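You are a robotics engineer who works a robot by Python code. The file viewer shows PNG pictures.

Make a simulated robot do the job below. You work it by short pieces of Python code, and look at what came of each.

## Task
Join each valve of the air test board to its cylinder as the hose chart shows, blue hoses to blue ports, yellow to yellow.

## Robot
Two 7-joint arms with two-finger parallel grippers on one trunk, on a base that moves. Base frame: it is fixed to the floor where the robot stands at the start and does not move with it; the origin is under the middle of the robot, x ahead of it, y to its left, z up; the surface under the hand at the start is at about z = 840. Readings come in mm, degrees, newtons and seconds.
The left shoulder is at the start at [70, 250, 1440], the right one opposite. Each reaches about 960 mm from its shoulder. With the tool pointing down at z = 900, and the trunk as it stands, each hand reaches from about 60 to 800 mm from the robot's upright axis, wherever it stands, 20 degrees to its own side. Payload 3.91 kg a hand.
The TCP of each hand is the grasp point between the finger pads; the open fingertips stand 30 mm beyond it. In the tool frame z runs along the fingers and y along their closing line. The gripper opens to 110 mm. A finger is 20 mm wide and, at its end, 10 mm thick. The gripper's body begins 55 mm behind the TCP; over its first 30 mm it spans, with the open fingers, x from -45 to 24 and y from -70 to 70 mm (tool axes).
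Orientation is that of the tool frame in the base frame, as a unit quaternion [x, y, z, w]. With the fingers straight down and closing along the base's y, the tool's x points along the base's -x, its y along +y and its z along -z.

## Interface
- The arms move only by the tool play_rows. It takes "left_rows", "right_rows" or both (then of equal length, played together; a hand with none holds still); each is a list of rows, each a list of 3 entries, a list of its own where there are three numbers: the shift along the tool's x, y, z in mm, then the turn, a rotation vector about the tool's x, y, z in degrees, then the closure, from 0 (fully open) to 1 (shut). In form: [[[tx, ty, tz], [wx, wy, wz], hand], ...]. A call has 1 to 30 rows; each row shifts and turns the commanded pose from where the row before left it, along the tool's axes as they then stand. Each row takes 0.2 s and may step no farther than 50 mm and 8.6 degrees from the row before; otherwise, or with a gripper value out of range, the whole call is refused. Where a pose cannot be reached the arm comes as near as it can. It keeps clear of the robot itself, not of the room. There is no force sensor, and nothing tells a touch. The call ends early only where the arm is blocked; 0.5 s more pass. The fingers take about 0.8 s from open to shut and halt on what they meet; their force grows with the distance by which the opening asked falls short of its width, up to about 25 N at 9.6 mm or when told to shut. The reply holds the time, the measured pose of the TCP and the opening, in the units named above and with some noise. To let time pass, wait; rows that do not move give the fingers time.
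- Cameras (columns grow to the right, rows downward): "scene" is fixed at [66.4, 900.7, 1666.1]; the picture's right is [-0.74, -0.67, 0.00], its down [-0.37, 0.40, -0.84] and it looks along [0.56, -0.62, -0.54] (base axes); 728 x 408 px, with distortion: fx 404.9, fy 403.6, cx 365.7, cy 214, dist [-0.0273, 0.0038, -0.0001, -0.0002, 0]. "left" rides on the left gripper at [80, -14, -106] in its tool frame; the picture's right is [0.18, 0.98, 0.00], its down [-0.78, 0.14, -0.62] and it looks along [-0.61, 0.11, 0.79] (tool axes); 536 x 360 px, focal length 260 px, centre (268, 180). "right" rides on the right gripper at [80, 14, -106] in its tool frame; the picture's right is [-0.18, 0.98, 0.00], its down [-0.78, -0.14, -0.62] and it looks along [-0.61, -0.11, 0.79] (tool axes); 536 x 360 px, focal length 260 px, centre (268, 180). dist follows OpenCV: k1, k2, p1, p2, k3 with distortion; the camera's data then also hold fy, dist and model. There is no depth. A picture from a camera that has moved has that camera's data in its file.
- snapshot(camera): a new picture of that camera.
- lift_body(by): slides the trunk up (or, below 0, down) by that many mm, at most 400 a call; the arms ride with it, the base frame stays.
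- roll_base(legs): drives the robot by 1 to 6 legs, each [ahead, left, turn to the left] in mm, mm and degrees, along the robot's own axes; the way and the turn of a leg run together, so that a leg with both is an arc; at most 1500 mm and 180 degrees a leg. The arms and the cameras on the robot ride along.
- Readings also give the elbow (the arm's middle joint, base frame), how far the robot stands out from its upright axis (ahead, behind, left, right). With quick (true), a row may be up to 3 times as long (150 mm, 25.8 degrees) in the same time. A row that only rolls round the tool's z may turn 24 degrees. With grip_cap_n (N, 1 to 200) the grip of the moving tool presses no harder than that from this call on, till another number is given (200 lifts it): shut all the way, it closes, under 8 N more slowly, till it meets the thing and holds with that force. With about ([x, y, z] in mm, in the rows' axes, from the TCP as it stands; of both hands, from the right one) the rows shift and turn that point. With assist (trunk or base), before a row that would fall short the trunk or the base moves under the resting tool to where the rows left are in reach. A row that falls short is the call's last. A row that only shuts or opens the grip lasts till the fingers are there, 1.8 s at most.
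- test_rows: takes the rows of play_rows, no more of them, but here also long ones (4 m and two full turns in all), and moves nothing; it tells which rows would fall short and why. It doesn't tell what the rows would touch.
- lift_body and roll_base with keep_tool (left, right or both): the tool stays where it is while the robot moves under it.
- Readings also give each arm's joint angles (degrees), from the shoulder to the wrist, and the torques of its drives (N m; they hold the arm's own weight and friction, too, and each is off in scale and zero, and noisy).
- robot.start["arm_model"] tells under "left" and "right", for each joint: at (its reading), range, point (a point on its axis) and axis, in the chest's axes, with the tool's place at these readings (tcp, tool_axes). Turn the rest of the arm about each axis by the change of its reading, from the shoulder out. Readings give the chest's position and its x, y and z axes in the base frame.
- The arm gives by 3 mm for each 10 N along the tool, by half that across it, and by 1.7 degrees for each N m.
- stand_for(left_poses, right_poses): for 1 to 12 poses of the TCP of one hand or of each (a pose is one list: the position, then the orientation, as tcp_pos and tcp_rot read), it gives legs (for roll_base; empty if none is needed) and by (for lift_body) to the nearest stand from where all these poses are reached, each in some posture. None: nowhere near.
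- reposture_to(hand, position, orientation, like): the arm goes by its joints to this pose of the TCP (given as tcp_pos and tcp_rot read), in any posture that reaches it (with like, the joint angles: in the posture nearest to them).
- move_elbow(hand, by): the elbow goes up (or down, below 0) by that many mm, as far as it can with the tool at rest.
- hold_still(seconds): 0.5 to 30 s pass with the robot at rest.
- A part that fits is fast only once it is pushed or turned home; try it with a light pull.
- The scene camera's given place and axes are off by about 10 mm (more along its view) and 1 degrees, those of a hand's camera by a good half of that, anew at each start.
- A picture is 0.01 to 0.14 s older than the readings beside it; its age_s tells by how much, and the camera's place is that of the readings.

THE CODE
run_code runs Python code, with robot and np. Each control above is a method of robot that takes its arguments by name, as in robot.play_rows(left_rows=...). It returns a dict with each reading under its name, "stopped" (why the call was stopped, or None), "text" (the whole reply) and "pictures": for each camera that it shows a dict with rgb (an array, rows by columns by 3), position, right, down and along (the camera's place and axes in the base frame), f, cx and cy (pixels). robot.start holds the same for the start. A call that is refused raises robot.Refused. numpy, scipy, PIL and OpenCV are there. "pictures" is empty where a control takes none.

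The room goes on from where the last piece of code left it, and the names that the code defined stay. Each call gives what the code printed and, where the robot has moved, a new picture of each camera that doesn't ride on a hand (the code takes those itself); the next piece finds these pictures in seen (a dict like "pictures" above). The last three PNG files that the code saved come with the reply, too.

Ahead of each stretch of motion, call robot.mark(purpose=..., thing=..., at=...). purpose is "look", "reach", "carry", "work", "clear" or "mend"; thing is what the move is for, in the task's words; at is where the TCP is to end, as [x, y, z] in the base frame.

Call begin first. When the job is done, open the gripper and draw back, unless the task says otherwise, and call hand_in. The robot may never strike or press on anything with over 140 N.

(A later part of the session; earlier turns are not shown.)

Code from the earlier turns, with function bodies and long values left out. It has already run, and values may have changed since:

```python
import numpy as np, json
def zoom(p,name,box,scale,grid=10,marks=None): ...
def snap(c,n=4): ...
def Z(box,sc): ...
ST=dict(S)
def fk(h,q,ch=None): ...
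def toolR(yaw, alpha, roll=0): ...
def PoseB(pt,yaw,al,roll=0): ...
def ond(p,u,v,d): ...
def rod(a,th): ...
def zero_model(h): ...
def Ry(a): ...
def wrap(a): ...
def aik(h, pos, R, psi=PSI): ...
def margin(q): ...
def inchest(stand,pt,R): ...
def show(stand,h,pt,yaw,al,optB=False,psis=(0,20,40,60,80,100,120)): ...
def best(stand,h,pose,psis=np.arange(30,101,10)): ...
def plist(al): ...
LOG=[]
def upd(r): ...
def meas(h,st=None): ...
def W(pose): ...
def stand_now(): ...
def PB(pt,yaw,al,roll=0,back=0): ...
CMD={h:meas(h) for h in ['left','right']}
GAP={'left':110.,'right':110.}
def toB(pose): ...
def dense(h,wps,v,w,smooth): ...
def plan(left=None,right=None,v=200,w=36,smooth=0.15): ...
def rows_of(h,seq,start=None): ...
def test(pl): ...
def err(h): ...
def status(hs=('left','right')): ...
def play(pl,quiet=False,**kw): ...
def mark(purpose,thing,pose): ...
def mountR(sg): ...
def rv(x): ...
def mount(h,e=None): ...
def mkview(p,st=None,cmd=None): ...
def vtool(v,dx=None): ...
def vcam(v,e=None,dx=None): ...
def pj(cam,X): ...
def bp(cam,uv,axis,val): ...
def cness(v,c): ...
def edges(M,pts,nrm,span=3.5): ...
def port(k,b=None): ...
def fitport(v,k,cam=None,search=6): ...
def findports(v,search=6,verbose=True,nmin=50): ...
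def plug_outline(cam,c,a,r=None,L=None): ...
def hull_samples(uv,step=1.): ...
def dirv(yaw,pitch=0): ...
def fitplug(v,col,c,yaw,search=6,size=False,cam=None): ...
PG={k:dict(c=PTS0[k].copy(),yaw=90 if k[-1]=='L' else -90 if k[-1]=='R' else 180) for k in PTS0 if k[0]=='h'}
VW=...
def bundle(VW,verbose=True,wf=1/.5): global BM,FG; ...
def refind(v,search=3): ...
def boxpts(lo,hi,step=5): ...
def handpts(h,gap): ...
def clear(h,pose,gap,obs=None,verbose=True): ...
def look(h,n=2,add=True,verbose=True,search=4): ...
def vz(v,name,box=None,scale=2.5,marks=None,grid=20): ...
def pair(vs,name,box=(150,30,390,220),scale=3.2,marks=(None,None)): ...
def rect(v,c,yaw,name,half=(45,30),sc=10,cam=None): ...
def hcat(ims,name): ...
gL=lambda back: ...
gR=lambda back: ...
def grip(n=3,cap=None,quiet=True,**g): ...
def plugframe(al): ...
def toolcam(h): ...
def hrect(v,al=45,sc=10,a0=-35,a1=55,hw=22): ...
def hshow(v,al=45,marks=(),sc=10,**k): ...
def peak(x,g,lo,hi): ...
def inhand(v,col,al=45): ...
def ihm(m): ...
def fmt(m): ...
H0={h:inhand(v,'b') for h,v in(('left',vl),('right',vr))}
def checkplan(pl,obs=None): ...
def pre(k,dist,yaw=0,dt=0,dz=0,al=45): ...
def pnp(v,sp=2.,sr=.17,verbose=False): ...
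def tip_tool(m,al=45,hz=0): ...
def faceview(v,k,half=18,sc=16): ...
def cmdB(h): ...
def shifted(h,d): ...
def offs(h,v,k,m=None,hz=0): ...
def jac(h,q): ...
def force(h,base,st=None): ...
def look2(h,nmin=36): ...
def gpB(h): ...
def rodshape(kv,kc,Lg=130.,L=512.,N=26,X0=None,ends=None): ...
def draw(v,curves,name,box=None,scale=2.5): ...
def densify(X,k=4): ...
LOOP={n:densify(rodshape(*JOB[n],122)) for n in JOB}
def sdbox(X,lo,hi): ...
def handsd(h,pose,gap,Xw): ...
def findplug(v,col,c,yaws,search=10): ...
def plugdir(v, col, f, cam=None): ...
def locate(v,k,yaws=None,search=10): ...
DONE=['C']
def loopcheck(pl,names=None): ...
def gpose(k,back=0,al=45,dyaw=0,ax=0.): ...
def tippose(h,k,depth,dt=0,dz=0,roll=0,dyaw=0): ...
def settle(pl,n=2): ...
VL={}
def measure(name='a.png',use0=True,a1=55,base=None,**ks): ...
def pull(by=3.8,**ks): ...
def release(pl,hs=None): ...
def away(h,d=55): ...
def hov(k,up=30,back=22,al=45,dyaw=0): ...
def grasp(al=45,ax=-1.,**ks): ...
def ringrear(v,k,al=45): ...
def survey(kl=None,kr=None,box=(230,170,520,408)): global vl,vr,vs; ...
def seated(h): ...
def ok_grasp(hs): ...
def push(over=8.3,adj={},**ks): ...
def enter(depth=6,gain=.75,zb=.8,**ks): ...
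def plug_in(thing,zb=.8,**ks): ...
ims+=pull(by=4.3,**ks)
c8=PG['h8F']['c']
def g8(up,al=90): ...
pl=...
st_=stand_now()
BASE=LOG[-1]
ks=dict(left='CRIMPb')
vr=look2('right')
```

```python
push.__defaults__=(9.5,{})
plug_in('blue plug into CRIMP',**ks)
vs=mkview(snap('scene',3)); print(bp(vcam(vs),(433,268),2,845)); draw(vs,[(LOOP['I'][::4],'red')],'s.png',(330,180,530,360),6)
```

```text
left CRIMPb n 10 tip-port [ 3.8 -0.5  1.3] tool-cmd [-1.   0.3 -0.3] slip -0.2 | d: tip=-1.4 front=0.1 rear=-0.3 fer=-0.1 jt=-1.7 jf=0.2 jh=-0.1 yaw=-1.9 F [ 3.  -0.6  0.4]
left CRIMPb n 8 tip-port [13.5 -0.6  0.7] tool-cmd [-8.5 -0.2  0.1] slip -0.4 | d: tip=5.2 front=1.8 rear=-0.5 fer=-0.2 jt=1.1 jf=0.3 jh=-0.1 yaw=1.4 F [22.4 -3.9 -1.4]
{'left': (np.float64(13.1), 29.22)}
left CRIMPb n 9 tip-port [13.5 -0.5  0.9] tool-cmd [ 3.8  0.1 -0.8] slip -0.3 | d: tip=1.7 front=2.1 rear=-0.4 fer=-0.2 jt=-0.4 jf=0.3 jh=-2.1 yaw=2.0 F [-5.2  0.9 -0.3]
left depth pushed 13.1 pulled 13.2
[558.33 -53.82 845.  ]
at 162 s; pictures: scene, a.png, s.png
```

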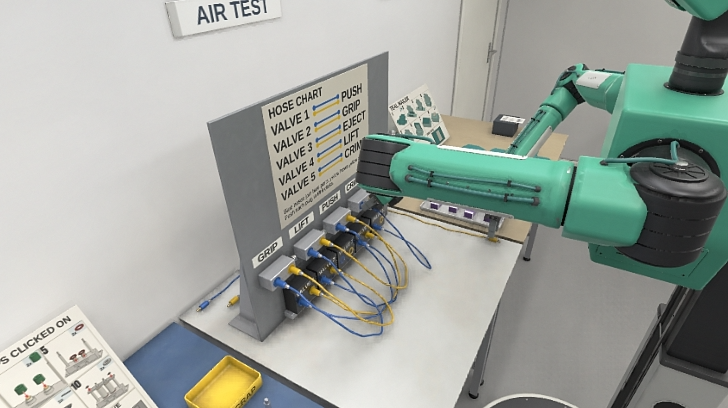

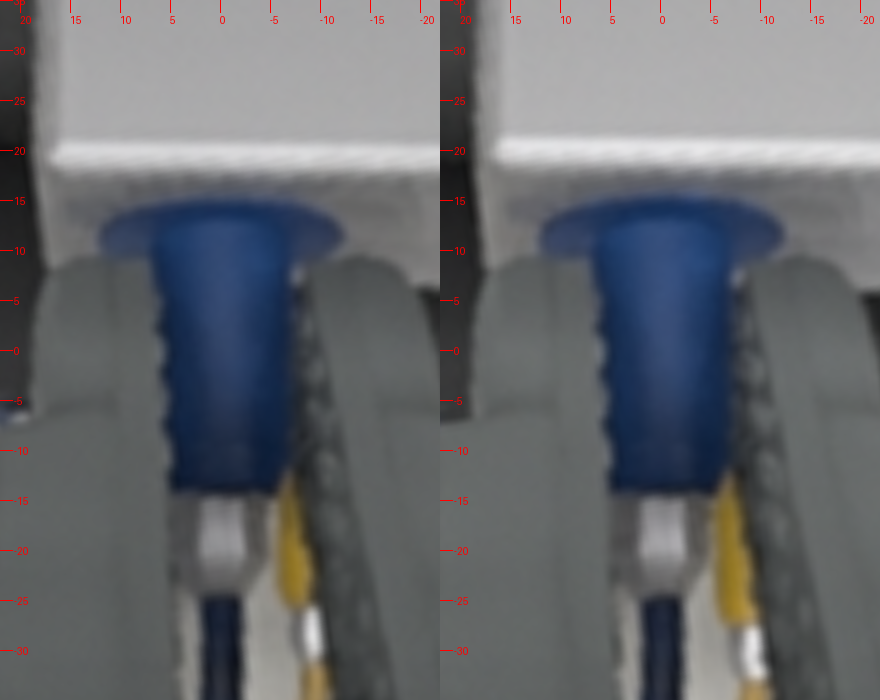

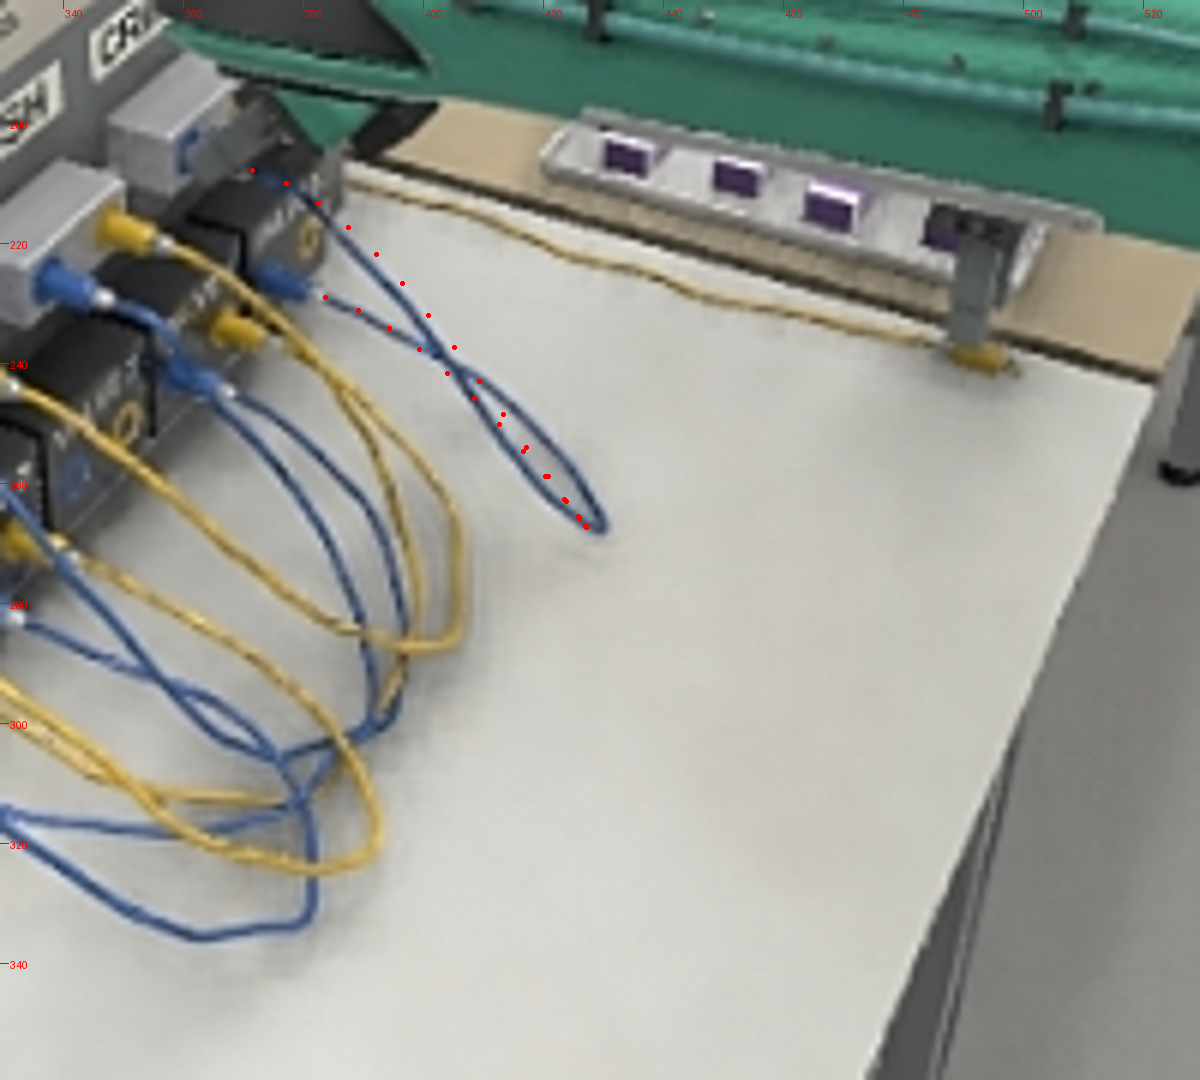

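```python
DONE.append('I'); c8=PG['h8F']['c']
def g8(up): return PB([c8[0],c8[1]+.5,843.4+up],0,90)
pl=release(plan(left=[(away('left',55),30),(PB([650,130,1085],8,46),30),(PB([540,420,1050],35,48),30)]))
n=len(pl['left']); pr=plan(right=[(g8(0),32,30)],smooth=.1)['right']; pr+=[(*pr[-1][:2],g) for g in(24,12,0,0)]
pl['right']=[(*CMD['right'],34)]*(n-len(pr))+pr
r=checkplan(pl); loopcheck(pl)
if 'every row' in r['text']:
    mark('reach','near plug of the yellow hose at the right edge',g8(0)); play(pl)
    vr=look2('right'); vz(vr,'r.png',(160,60,380,240),4)
    pl=plan(right=[(PB([415,-283,865],0,90),),(PB([355,-265,880],-15,90),),(PB([335,-170,885],-55,90),),(PB([365,0,880],-85,90),),(PB([425,170,862],-95,90),),(PB([433,205,843.8],-95,90),None,80)],v=170)
    checkplan(pl); loopcheck(pl)
```

```text
left clear ((8.2, 'finger', 'CRIMP'), 1)
right clear ((228.8, 'cam', 'EJECT'), 0)
hands apart 217 3
18 rows: every row is in reach
left loops [('I', (9, 'finger'), 0)]
right loops []
left t=167.2 gp [ 540.  420. 1050.] err [-0.4  2.7  0.5] [0.1 0.  0.1] gap 30.2 q [  90   66 -123  136   26  -86  -61]
right t=167.2 gp [ 438.  -285.2  843.4] err [-0.5  1.   1.6] [ 0.1  0.1 -0.1] gap 13.6 q [  71   63 -123  117   54  -52 -110]
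right clear ((239.1, 'cam', 'EJECT'), 0)
hands apart 67 23
24 rows: every row is in reach
right loops []
at 167 s; pictures: scene, r.png
```

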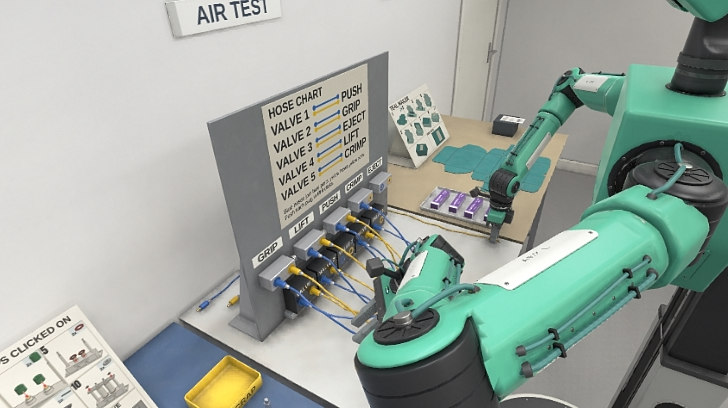

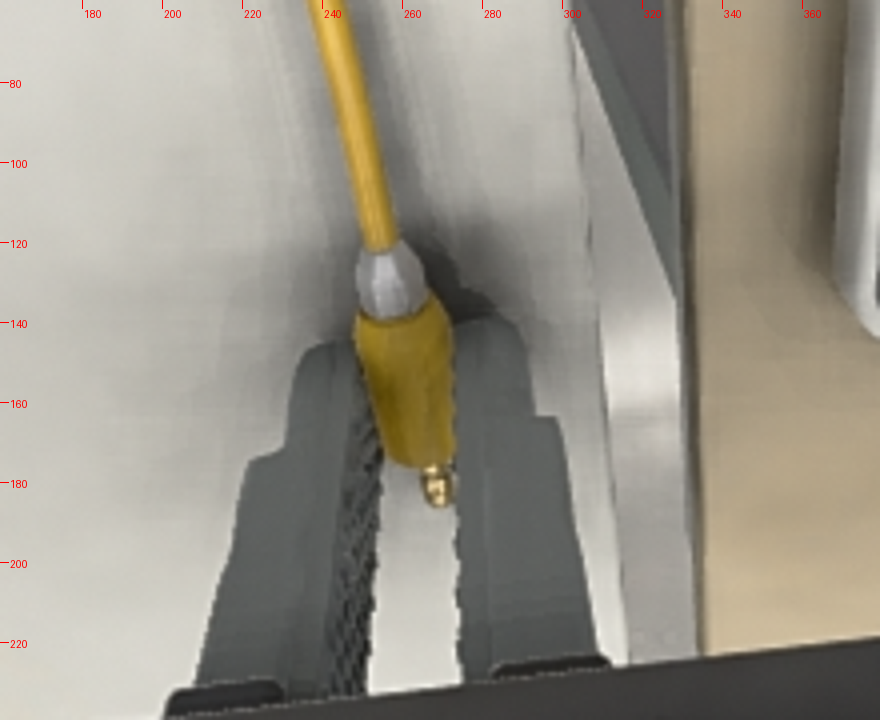

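```python
mark('carry','yellow hose to the front of the table',PB([433,205,843.8],-95,90))
play(pl); vr=look2('right'); vs=mkview(snap('scene',2)); vz(vr,'r.png',scale=2); vz(vs,'s.png',(300,150,560,408),4)
```

```text
right t=173.0 gp [433.  205.  843.8] err [-1.8 -0.5 -0.7] [ 0.2 -0.   0.2] gap 13.6 q [ 47  -2 -94  87  47 -86   6]
at 173 s; pictures: scene, r.png, s.png
```

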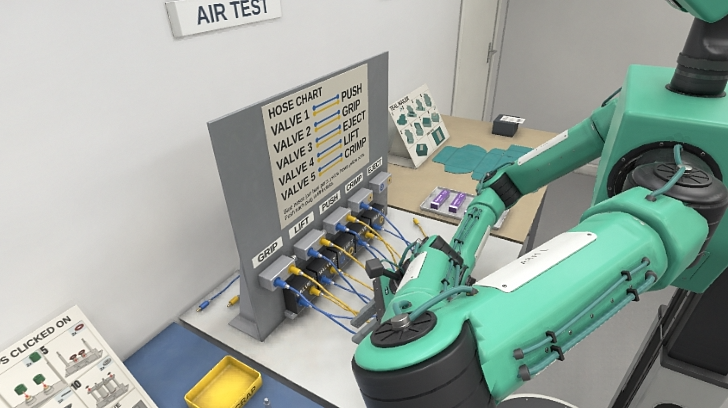

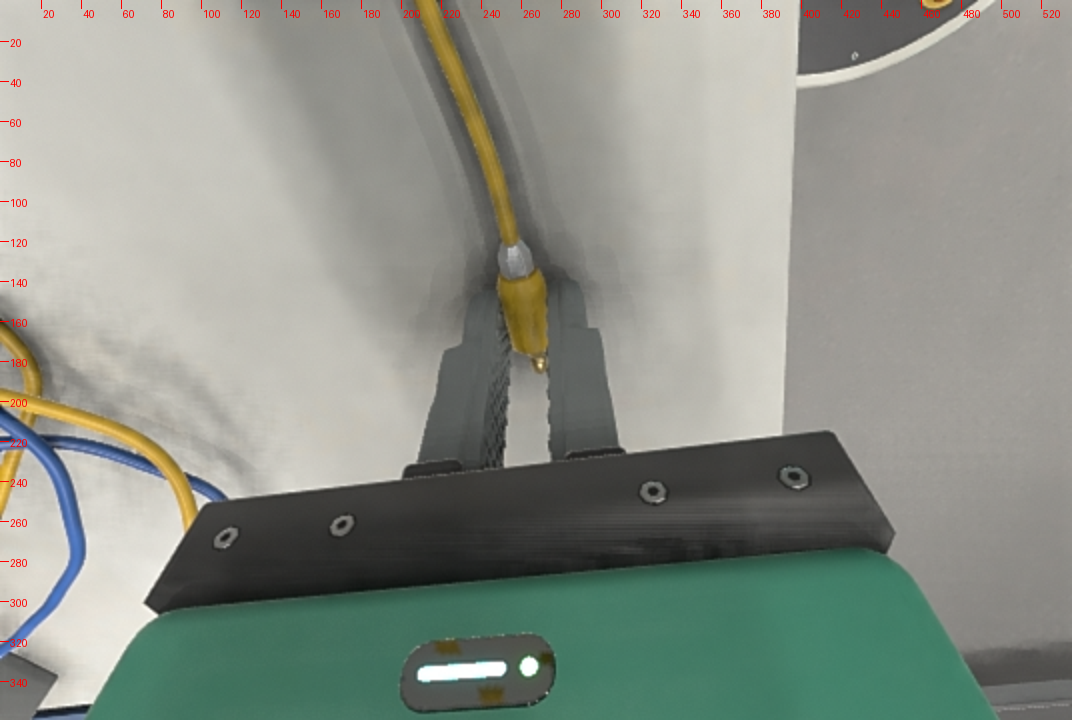

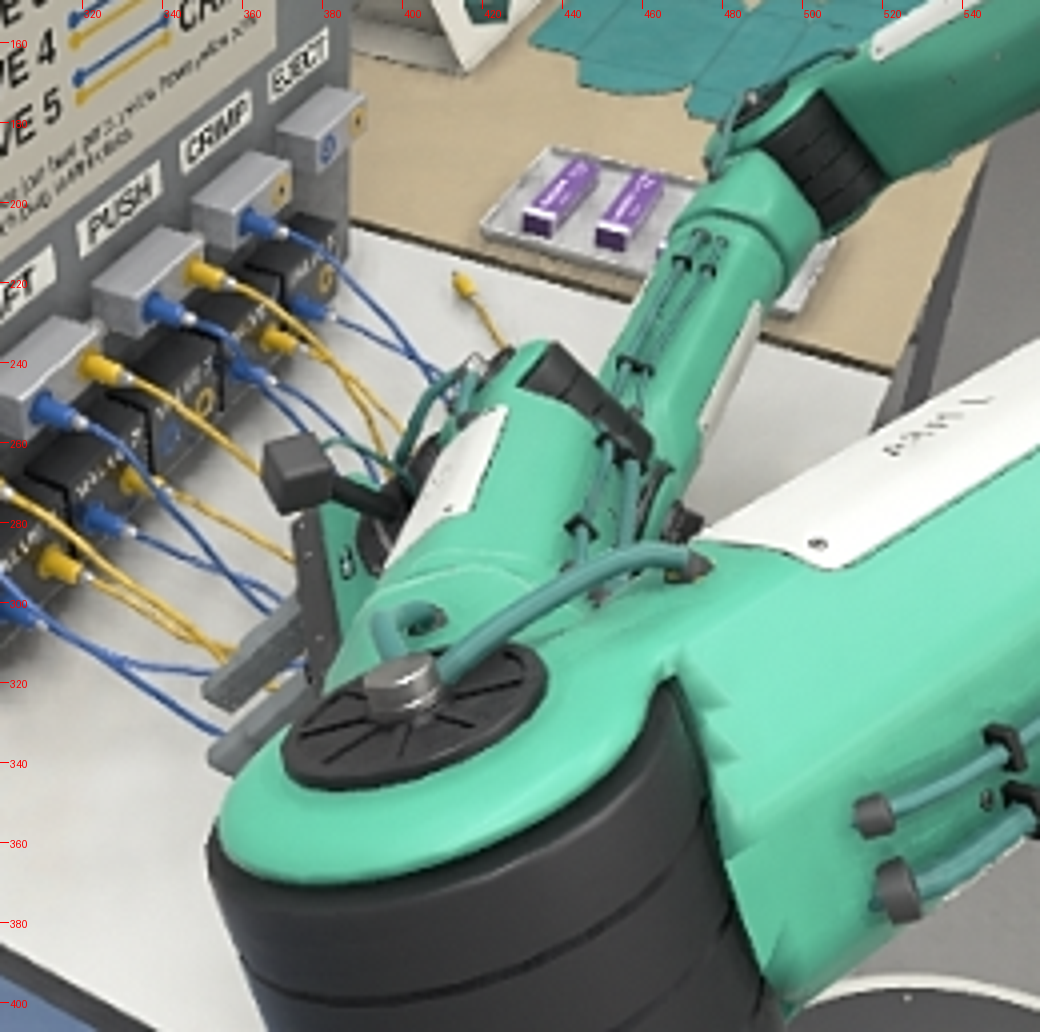

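```python
cam=vcam(vs); zz=Z((300,150),4); c=bp(cam,zz(463,286),2,848.7); c2=bp(cam,zz(490,325),2,844.5); y=np.degrees(np.arctan2(*(c-c2)[1::-1])); print(c,y)
PG['h8R']=dict(c=c,yaw=y); PG['h8L']=dict(c=np.array([433,205,848.7]),yaw=92)
for al in(45,55):
  for y in(80,100):
    PG['h8L']['yaw']=y; q,el=aik('left',*inchest(st_,*gpose('h8L',0,al)),np.radians([80,100,115,130])); print(al,y); print(np.round(q[:,0]))
PG['h8L']['yaw']=92
pl=release(plan(right=[(PB([433,203,885],-95,90),30),(PB([480,30,960],-75,72),30),(PB([620,-200,950],-45,50),30),(hov('h8R',20,22),30)],
  left=[(PB([538,418,1048],36,48),30,3),(PB([460,300,985],75,48),30),(hov('h8L',15,18),30)]))
checkplan(pl); loopcheck(pl)
```

```text
[ 709.85 -259.1   848.7 ] -41.92194260637827
45 80
[[  54.   16. -111.  101.   46. -116.   -1.]
 [  67.    9. -127.  101.   62. -103.    9.]
 [  75.    1. -138.  101.   71.  -92.   13.]
 [  82.   -8. -148.  101.   80.  -80.   16.]]
45 100
[[  54.   16. -106.   95.   59. -115.   10.]
 [  67.   11. -123.   95.   74. -101.   17.]
 [  75.    4. -135.   95.   84.  -90.   19.]
 [  82.   -4. -146.   95.   93.  -78.   19.]]
55 80
[[  54.   22. -108.  106.   45. -108.   -3.]
 [  69.   14. -126.  106.   59.  -95.    7.]
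 [  78.    7. -137.  106.   67.  -84.   13.]
 [  85.   -2. -147.  106.   75.  -72.   17.]]
55 100
[[  54.   22. -104.  101.   56. -107.   10.]
 [  69.   16. -122.  101.   70.  -93.   17.]
 [  78.    9. -134.  101.   79.  -82.   21.]
 [  85.    0. -145.  101.   87.  -70.   22.]]
left clear ((228.9, 'finger', 'GRIP'), 1)
right clear ((87.6, 'finger', 'rail'), 19)
hands apart 65 2
20 rows: every row is in reach
left loops []
right loops []
at 173 s; pictures: scene
```

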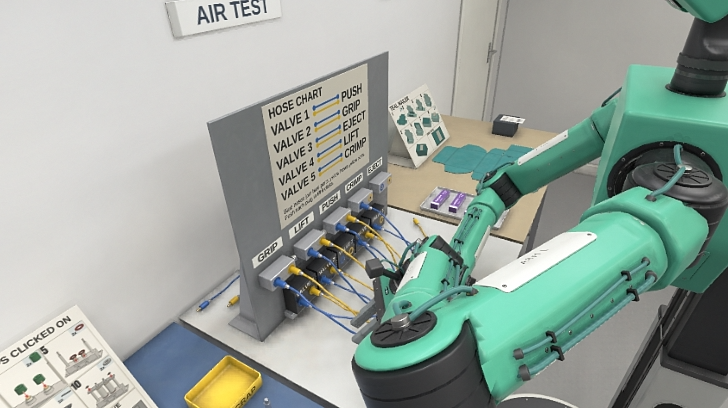

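```python
mark('reach','both plugs of the yellow hose',hov('h8R',20,22))
play(settle(pl,1))
vl=look2('left'); vr=look2('right'); locate(vl,'h8L',search=18); locate(vr,'h8R',search=18); pair([vl,vr],'a.png',box=(120,10,420,250),scale=2.5)
```

```text
left t=178.6 gp [433.4 192.3 876.3] err [-1.6  1.8 -0.5] [ 0.2  0.4 -0. ] gap 30.2 q [  68   10 -121  100   70 -106   14]
right t=178.6 gp [ 698.3 -248.7  884.2] err [ 0.8 -0.3 -1.7] [-0.   0.2 -0.1] gap 29.7 q [  73   34 -119   93   28  -78  -50]
h8L [430.3 204.8 848.7] yaw 92.8 / 93.0 q 0.96 moved [-2.7 -0.2]
h8R [ 707.6 -260.2  848.7] yaw -43.6 / -42.9 q 0.96 moved [-2.3 -1.1]
at 179 s; pictures: scene, a.png
```

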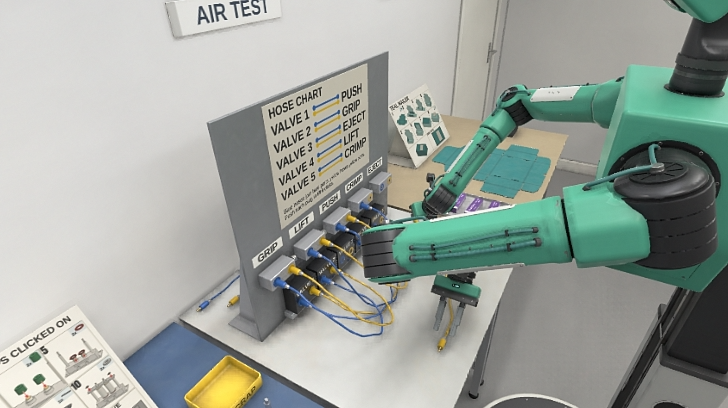

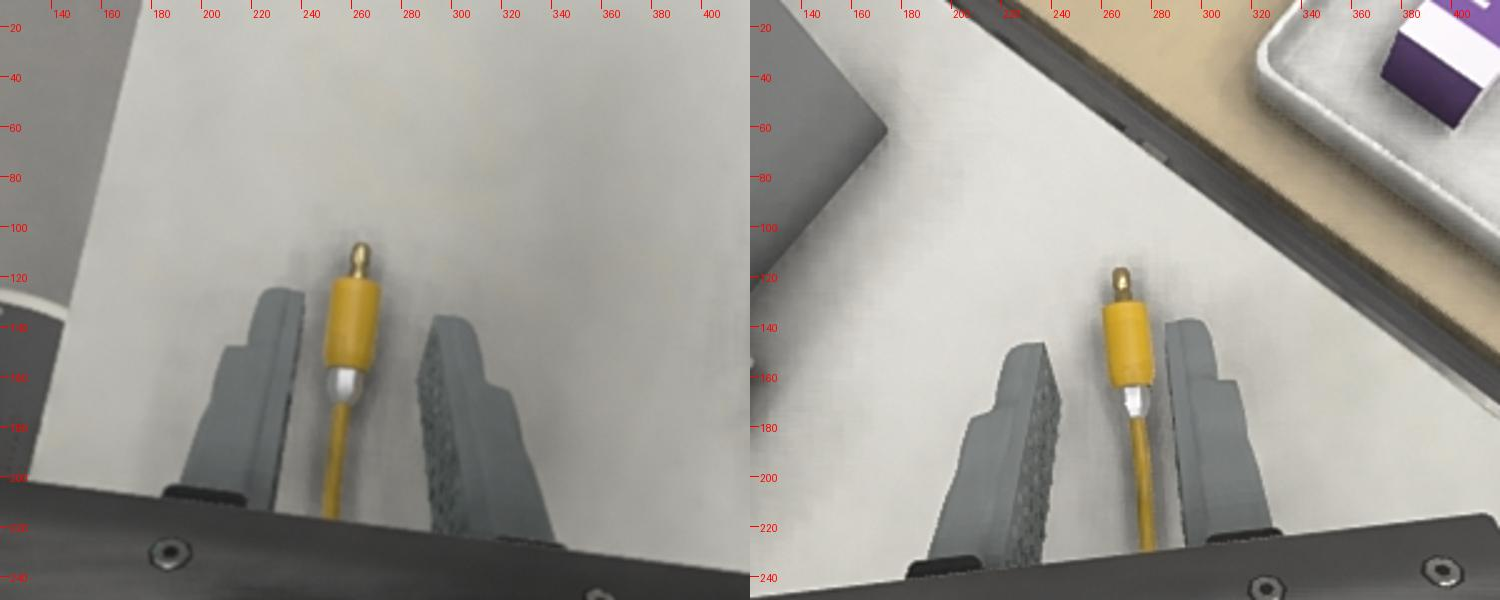

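```python
grasp(ax=.2,left='h8L',right='h8R')
ks=dict(right='V5y')
pl=settle(plan(left=[(PB([438,192,905],80,45),),(PB([540,130,1030],35,45),),(PB([660,60,1075],3,45),),(PB([700,40,1075],0,45),None,70)],
               right=[(PB([700,-245,890],-35,45),),(PB([700,-180,935],-8,45),),(tippose('right','V5y',-36,-4,10),),(tippose('right','V5y',-10,0,.8),None,70)]))
r=checkplan(pl); loopcheck(pl)
def ok_grasp(hs): return all(10.7<H0[h]['front']<15.6 and abs(H0[h]['yaw'])<4 and 12.5<ST[h+'_finger_gap']<14.5 for h in hs)
if 'every row' in r['text'] and ok_grasp(['left','right']):
    mark('carry','yellow hose to VALVE 5 and CRIMP',tippose('right','V5y',-10))
    play(pl); BASE=LOG[-1]
    measure(**ks); vz(VL['right'],'r.png',scale=2)
```

```text
left loops []
right loops []
left t=181.2 gp [430.3 205.  848.6] err [-0.9  2.9 -0.5] [-0.1 -0.1 -0.1] gap 13.2 q [  66   11 -124   98   68 -103   14]
right t=181.2 gp [ 707.7 -260.4  848.6] err [ 0.4  1.7 -0.8] [-0.2  0.3 -0.3] gap 13.3 q [  70   32 -120   86   27  -74  -49]
left tip=23.9 front=12.6 rear=-14.0 fer=-25.2 jt=-0.1 jf=-0.1 jh=0.1 yaw=-0.2 len 49.1 hz 0.2
right tip=25.3 front=13.6 rear=-13.1 fer=-23.8 jt=0.1 jf=0.1 jh=-0.4 yaw=0.7 len 49.1 hz 0.9
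left clear ((89.9, 'finger', 'PUSH'), 18)
right clear ((28.2, 'finger', 'valves'), 18)
hands apart 89 18
21 rows: every row is in reach
left loops []
right loops []
left t=185.5 gp [ 700.   40. 1075.] err [ 3.5 -1.3  0.2] [0.1 0.2 0.2] gap 13.3 q [ 102    8 -126  104   44  -66  -62]
right t=185.5 gp [ 752.5 -145.4  899.4] err [-0.7  1.  -0.8] [ 0.2  0.1 -0.2] gap 13.1 q [  77   33 -123   93   15  -51  -72]
right V5y n 4 tip-port [-11.    0.7  -0.2] tool-cmd [-0.9  0.7 -1. ] slip -0.0 | d: tip=-0.0 front=-0.1 rear=0.0 fer=-0.0 jt=-0.3 jf=-0.1 jh=-0.1 yaw=-0.3
at 186 s; pictures: scene, g.png, a.png, r.png
```

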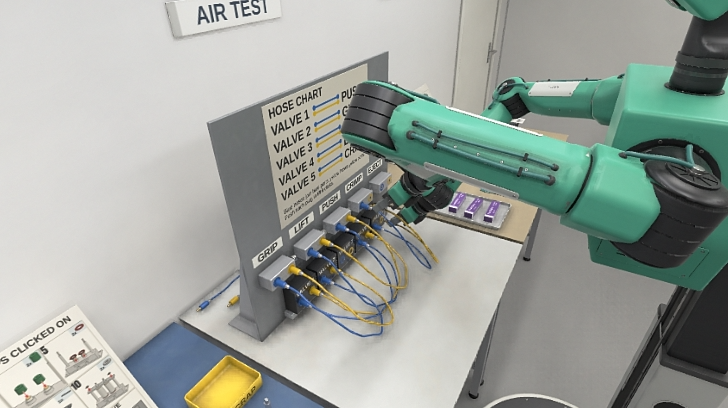

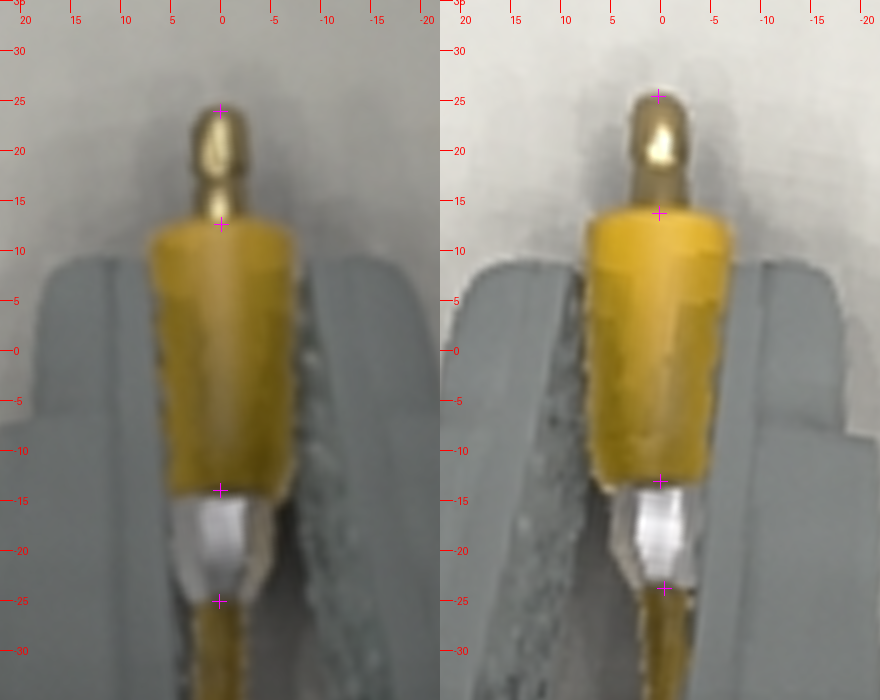

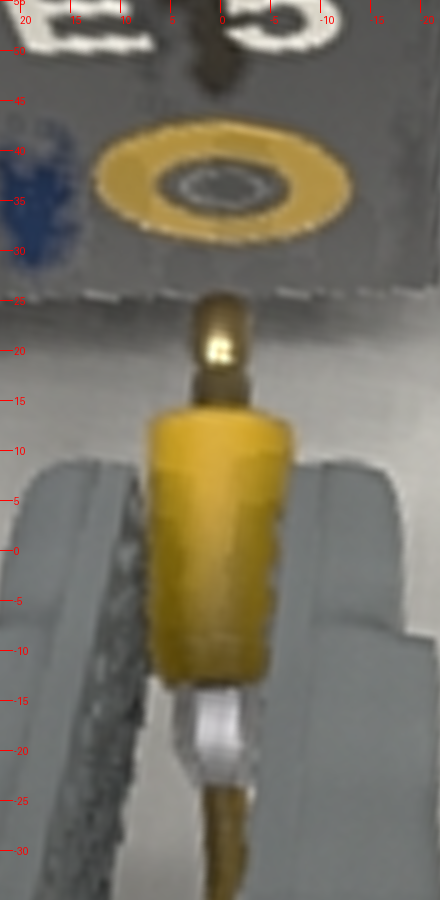

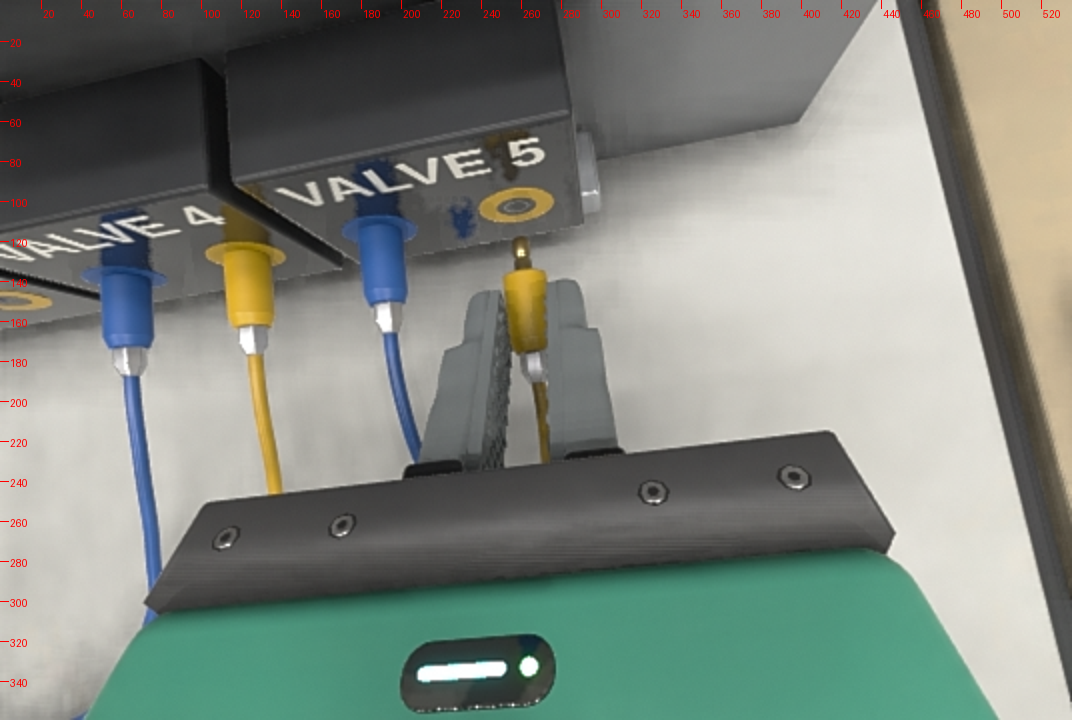

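```python
plug_in('yellow plug into VALVE 5',**ks)
```

```text
right V5y n 4 tip-port [4.1 0.2 1.4] tool-cmd [-2.8  0.7 -0.1] slip -0.1 | d: tip=0.5 front=-0.0 rear=-0.1 fer=-0.1 jt=-0.1 jf=-0.0 jh=-0.1 yaw=-0.1 F [ 5.8  0.5 -3.1]
right V5y n 4 tip-port [12.5  0.   1. ] tool-cmd [-9.6  0.6  0.3] slip -0.2 | d: tip=3.5 front=2.6 rear=-0.3 fer=-0.1 jt=2.7 jf=-0.2 jh=-0.2 yaw=3.3 F [21.   2.  -4.8]
{'right': (np.float64(11.9), 29.58)}
NOT HOME
at 189 s; pictures: scene, a.png
```

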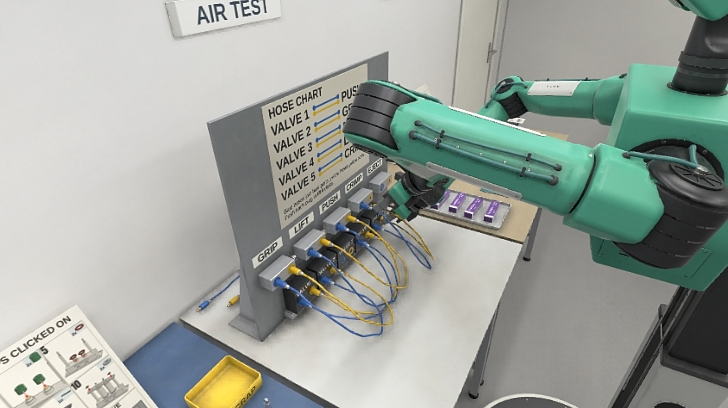

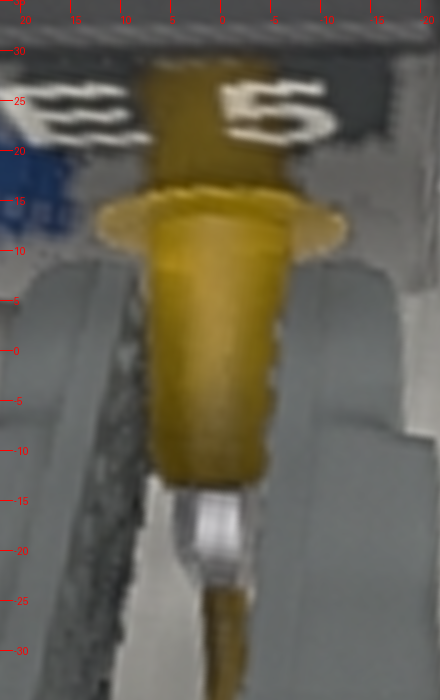

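```python
ims=pull(by=4.3,**ks); print(ringrear(VL['right'],'V5y')); hcat(ims,'a.png')
pl=release(plan(left=[(PB([700,38,1075],0,45),None,3),(PB([712,-52,1062],0,45),None,110),(tippose('left','CRIMPy',-34,2,12),None,110),(tippose('left','CRIMPy',-10,0,.8),None,60)],
   right=[(shifted('right',[-40,-6,45]),30),(PB([610,-270,1010],-15,48),30),(PB([480,-290,1060],-30,55),30)]),hs=['right'])
settle(pl,1); r=checkplan(pl); loopcheck(pl)
```

```text
right V5y n 4 tip-port [12.6  0.   1.5] tool-cmd [ 4.   0.7 -0. ] slip -0.1 | d: tip=4.7 front=2.7 rear=-0.2 fer=-0.0 jt=3.0 jf=0.1 jh=-0.2 yaw=3.6 F [-9.4 -0.4  1.6]
right depth pushed 11.9 pulled 12.3
29.66
left clear ((27.4, 'finger', 'CRIMP'), 15)
right clear ((9.7, 'finger', 'valves'), 0)
hands apart 87 3
17 rows: right hand would fall short: row 16 (row 16: joint 4 at its end (1 is at the shoulder); short by 9.0 mm and 1.0 degrees; the last pose is in reach with the trunk moved by 50.0 mm; with assist the robot looks for a place from which the rows are in reach)
left loops []
right loops []
at 190 s; pictures: scene, a.png
```

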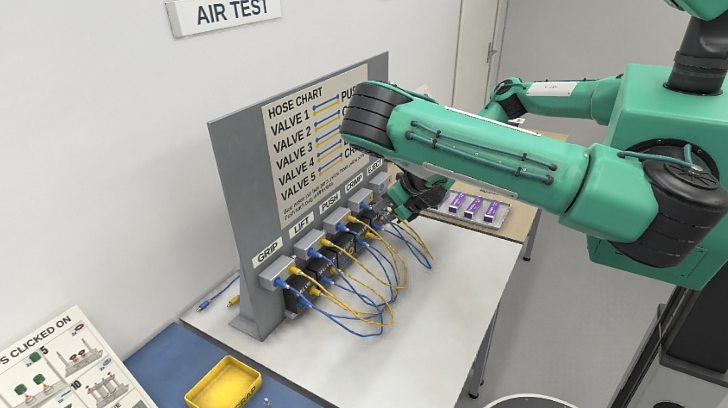

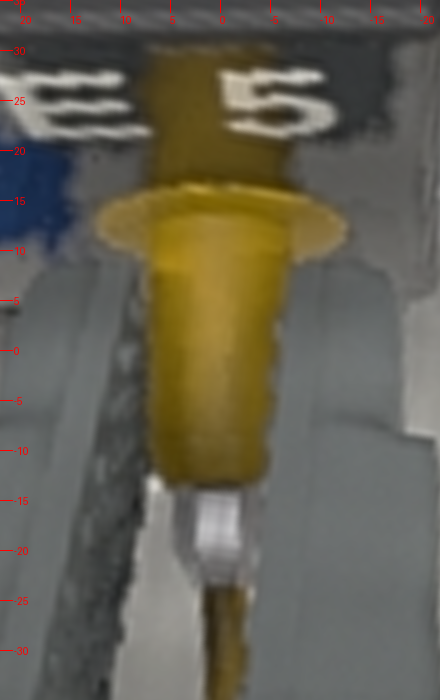

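```python
pl=release(plan(left=[(PB([700,38,1075],0,45),None,3),(PB([712,-52,1062],0,45),None,110),(tippose('left','CRIMPy',-34,2,12),None,110),(tippose('left','CRIMPy',-10,0,.8),None,60)],
   right=[(shifted('right',[-40,-6,45]),30),(PB([620,-265,1000],-15,47),30),(PB([540,-320,1020],-35,50),30)]),hs=['right'])
settle(pl,1); r=checkplan(pl); loopcheck(pl)
if 'every row' in r['text']:
    mark('carry','yellow hose to CRIMP',tippose('left','CRIMPy',-10))
    play(pl); BASE=LOG[-1]; ks=dict(left='CRIMPy'); measure(**ks); vz(VL['left'],'l.png',scale=2)
```

```text
left clear ((27.4, 'finger', 'CRIMP'), 15)
right clear ((9.7, 'finger', 'valves'), 0)
hands apart 87 3
17 rows: every row is in reach
left loops []
right loops []
left t=194.9 gp [ 753.5  -71.3 1025. ] err [ 2.9 -0.5 -0.9] [0.1 0.2 0.1] gap 13.3 q [  91   -6 -122   78   46  -63  -72]
right t=194.9 gp [ 540. -320. 1020.] err [-0.3 -1.2  0.3] [-0.   0.2  0. ] gap 30.4 q [  88   65 -125  133   24  -83  -58]
left CRIMPy n 8 tip-port [-8.5 -0.3 -0.2] tool-cmd [ 1.5 -0.4 -1. ] slip -0.1 | d: tip=5.5 front=0.2 rear=-0.2 fer=0.1 jt=-0.1 jf=-0.1 jh=-2.6 yaw=3.0
at 195 s; pictures: scene, a.png, l.png
```

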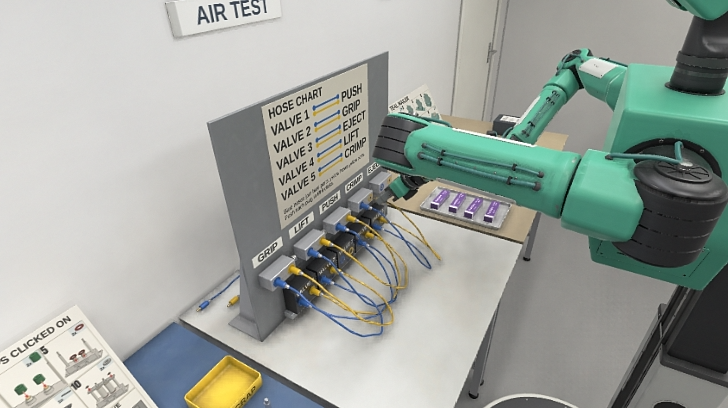

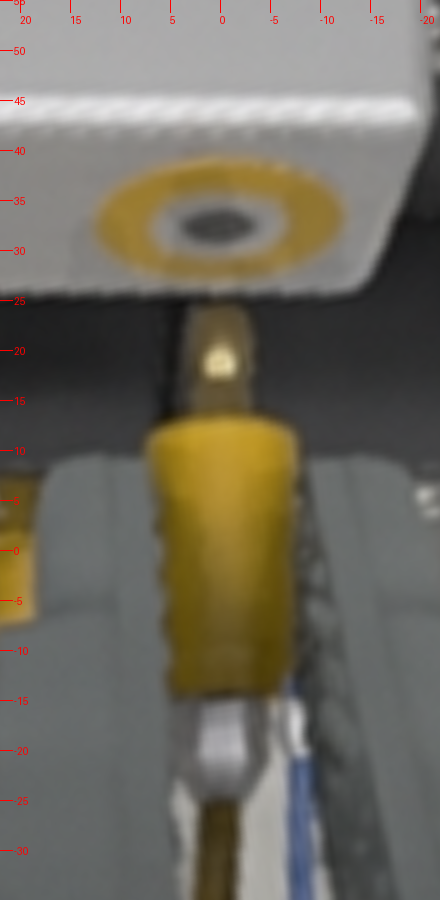

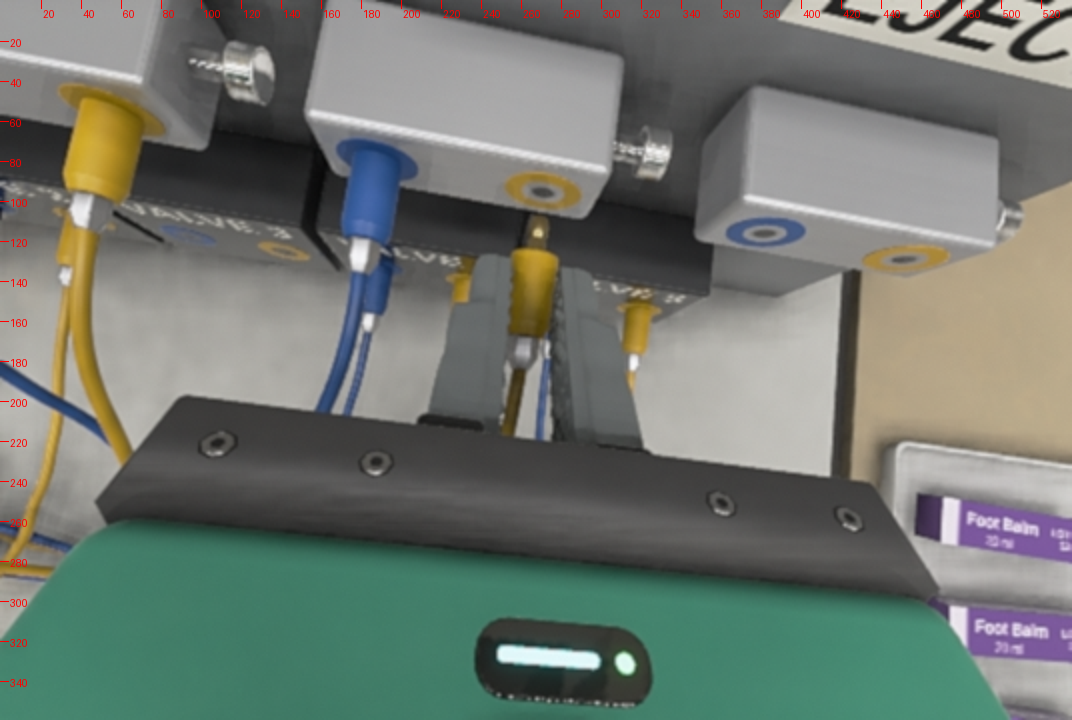

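```python
plug_in('yellow plug into CRIMP',**ks)
vs=mkview(snap('scene',6))
def enh(v,name,box,scale,lo,hi,grid=20): zoom(dict(rgb=((v['rgb']-lo)/(hi-lo)*255).clip(0,255)),name,box,scale,grid)
enh(vs,'s.png',(130,150,330,408),5,60,220)
enh(VW[0],'b.png',(420,0,680,220),5,60,230)
```

```text
left CRIMPy n 8 tip-port [ 4.  -0.   0.4] tool-cmd [-0.3 -0.4 -0.9] slip -0.1 | d: tip=1.2 front=0.2 rear=-0.3 fer=0.1 jt=0.0 jf=-0.1 jh=-0.1 yaw=0.2 F [ 3.7 -1.3  0.9]
left CRIMPy n 6 tip-port [13.3 -0.1 -0.1] tool-cmd [-8.7 -0.5 -1. ] slip -0.3 | d: tip=4.6 front=1.8 rear=-0.4 fer=-0.1 jt=3.3 jf=2.6 jh=-0.1 yaw=3.9 F [19.8 -4.   2.1]
{'left': (np.float64(12.9), 29.22)}
left CRIMPy n 6 tip-port [13.3  0.1  0.3] tool-cmd [ 3.9 -0.2 -1.6] slip -0.1 | d: tip=4.1 front=2.4 rear=-0.3 fer=0.0 jt=-1.5 jf=-0.0 jh=-1.7 yaw=0.3 F [-3.   1.8 -0. ]
left depth pushed 12.9 pulled 13.2
at 199 s; pictures: scene, a.png, s.png, b.png
```

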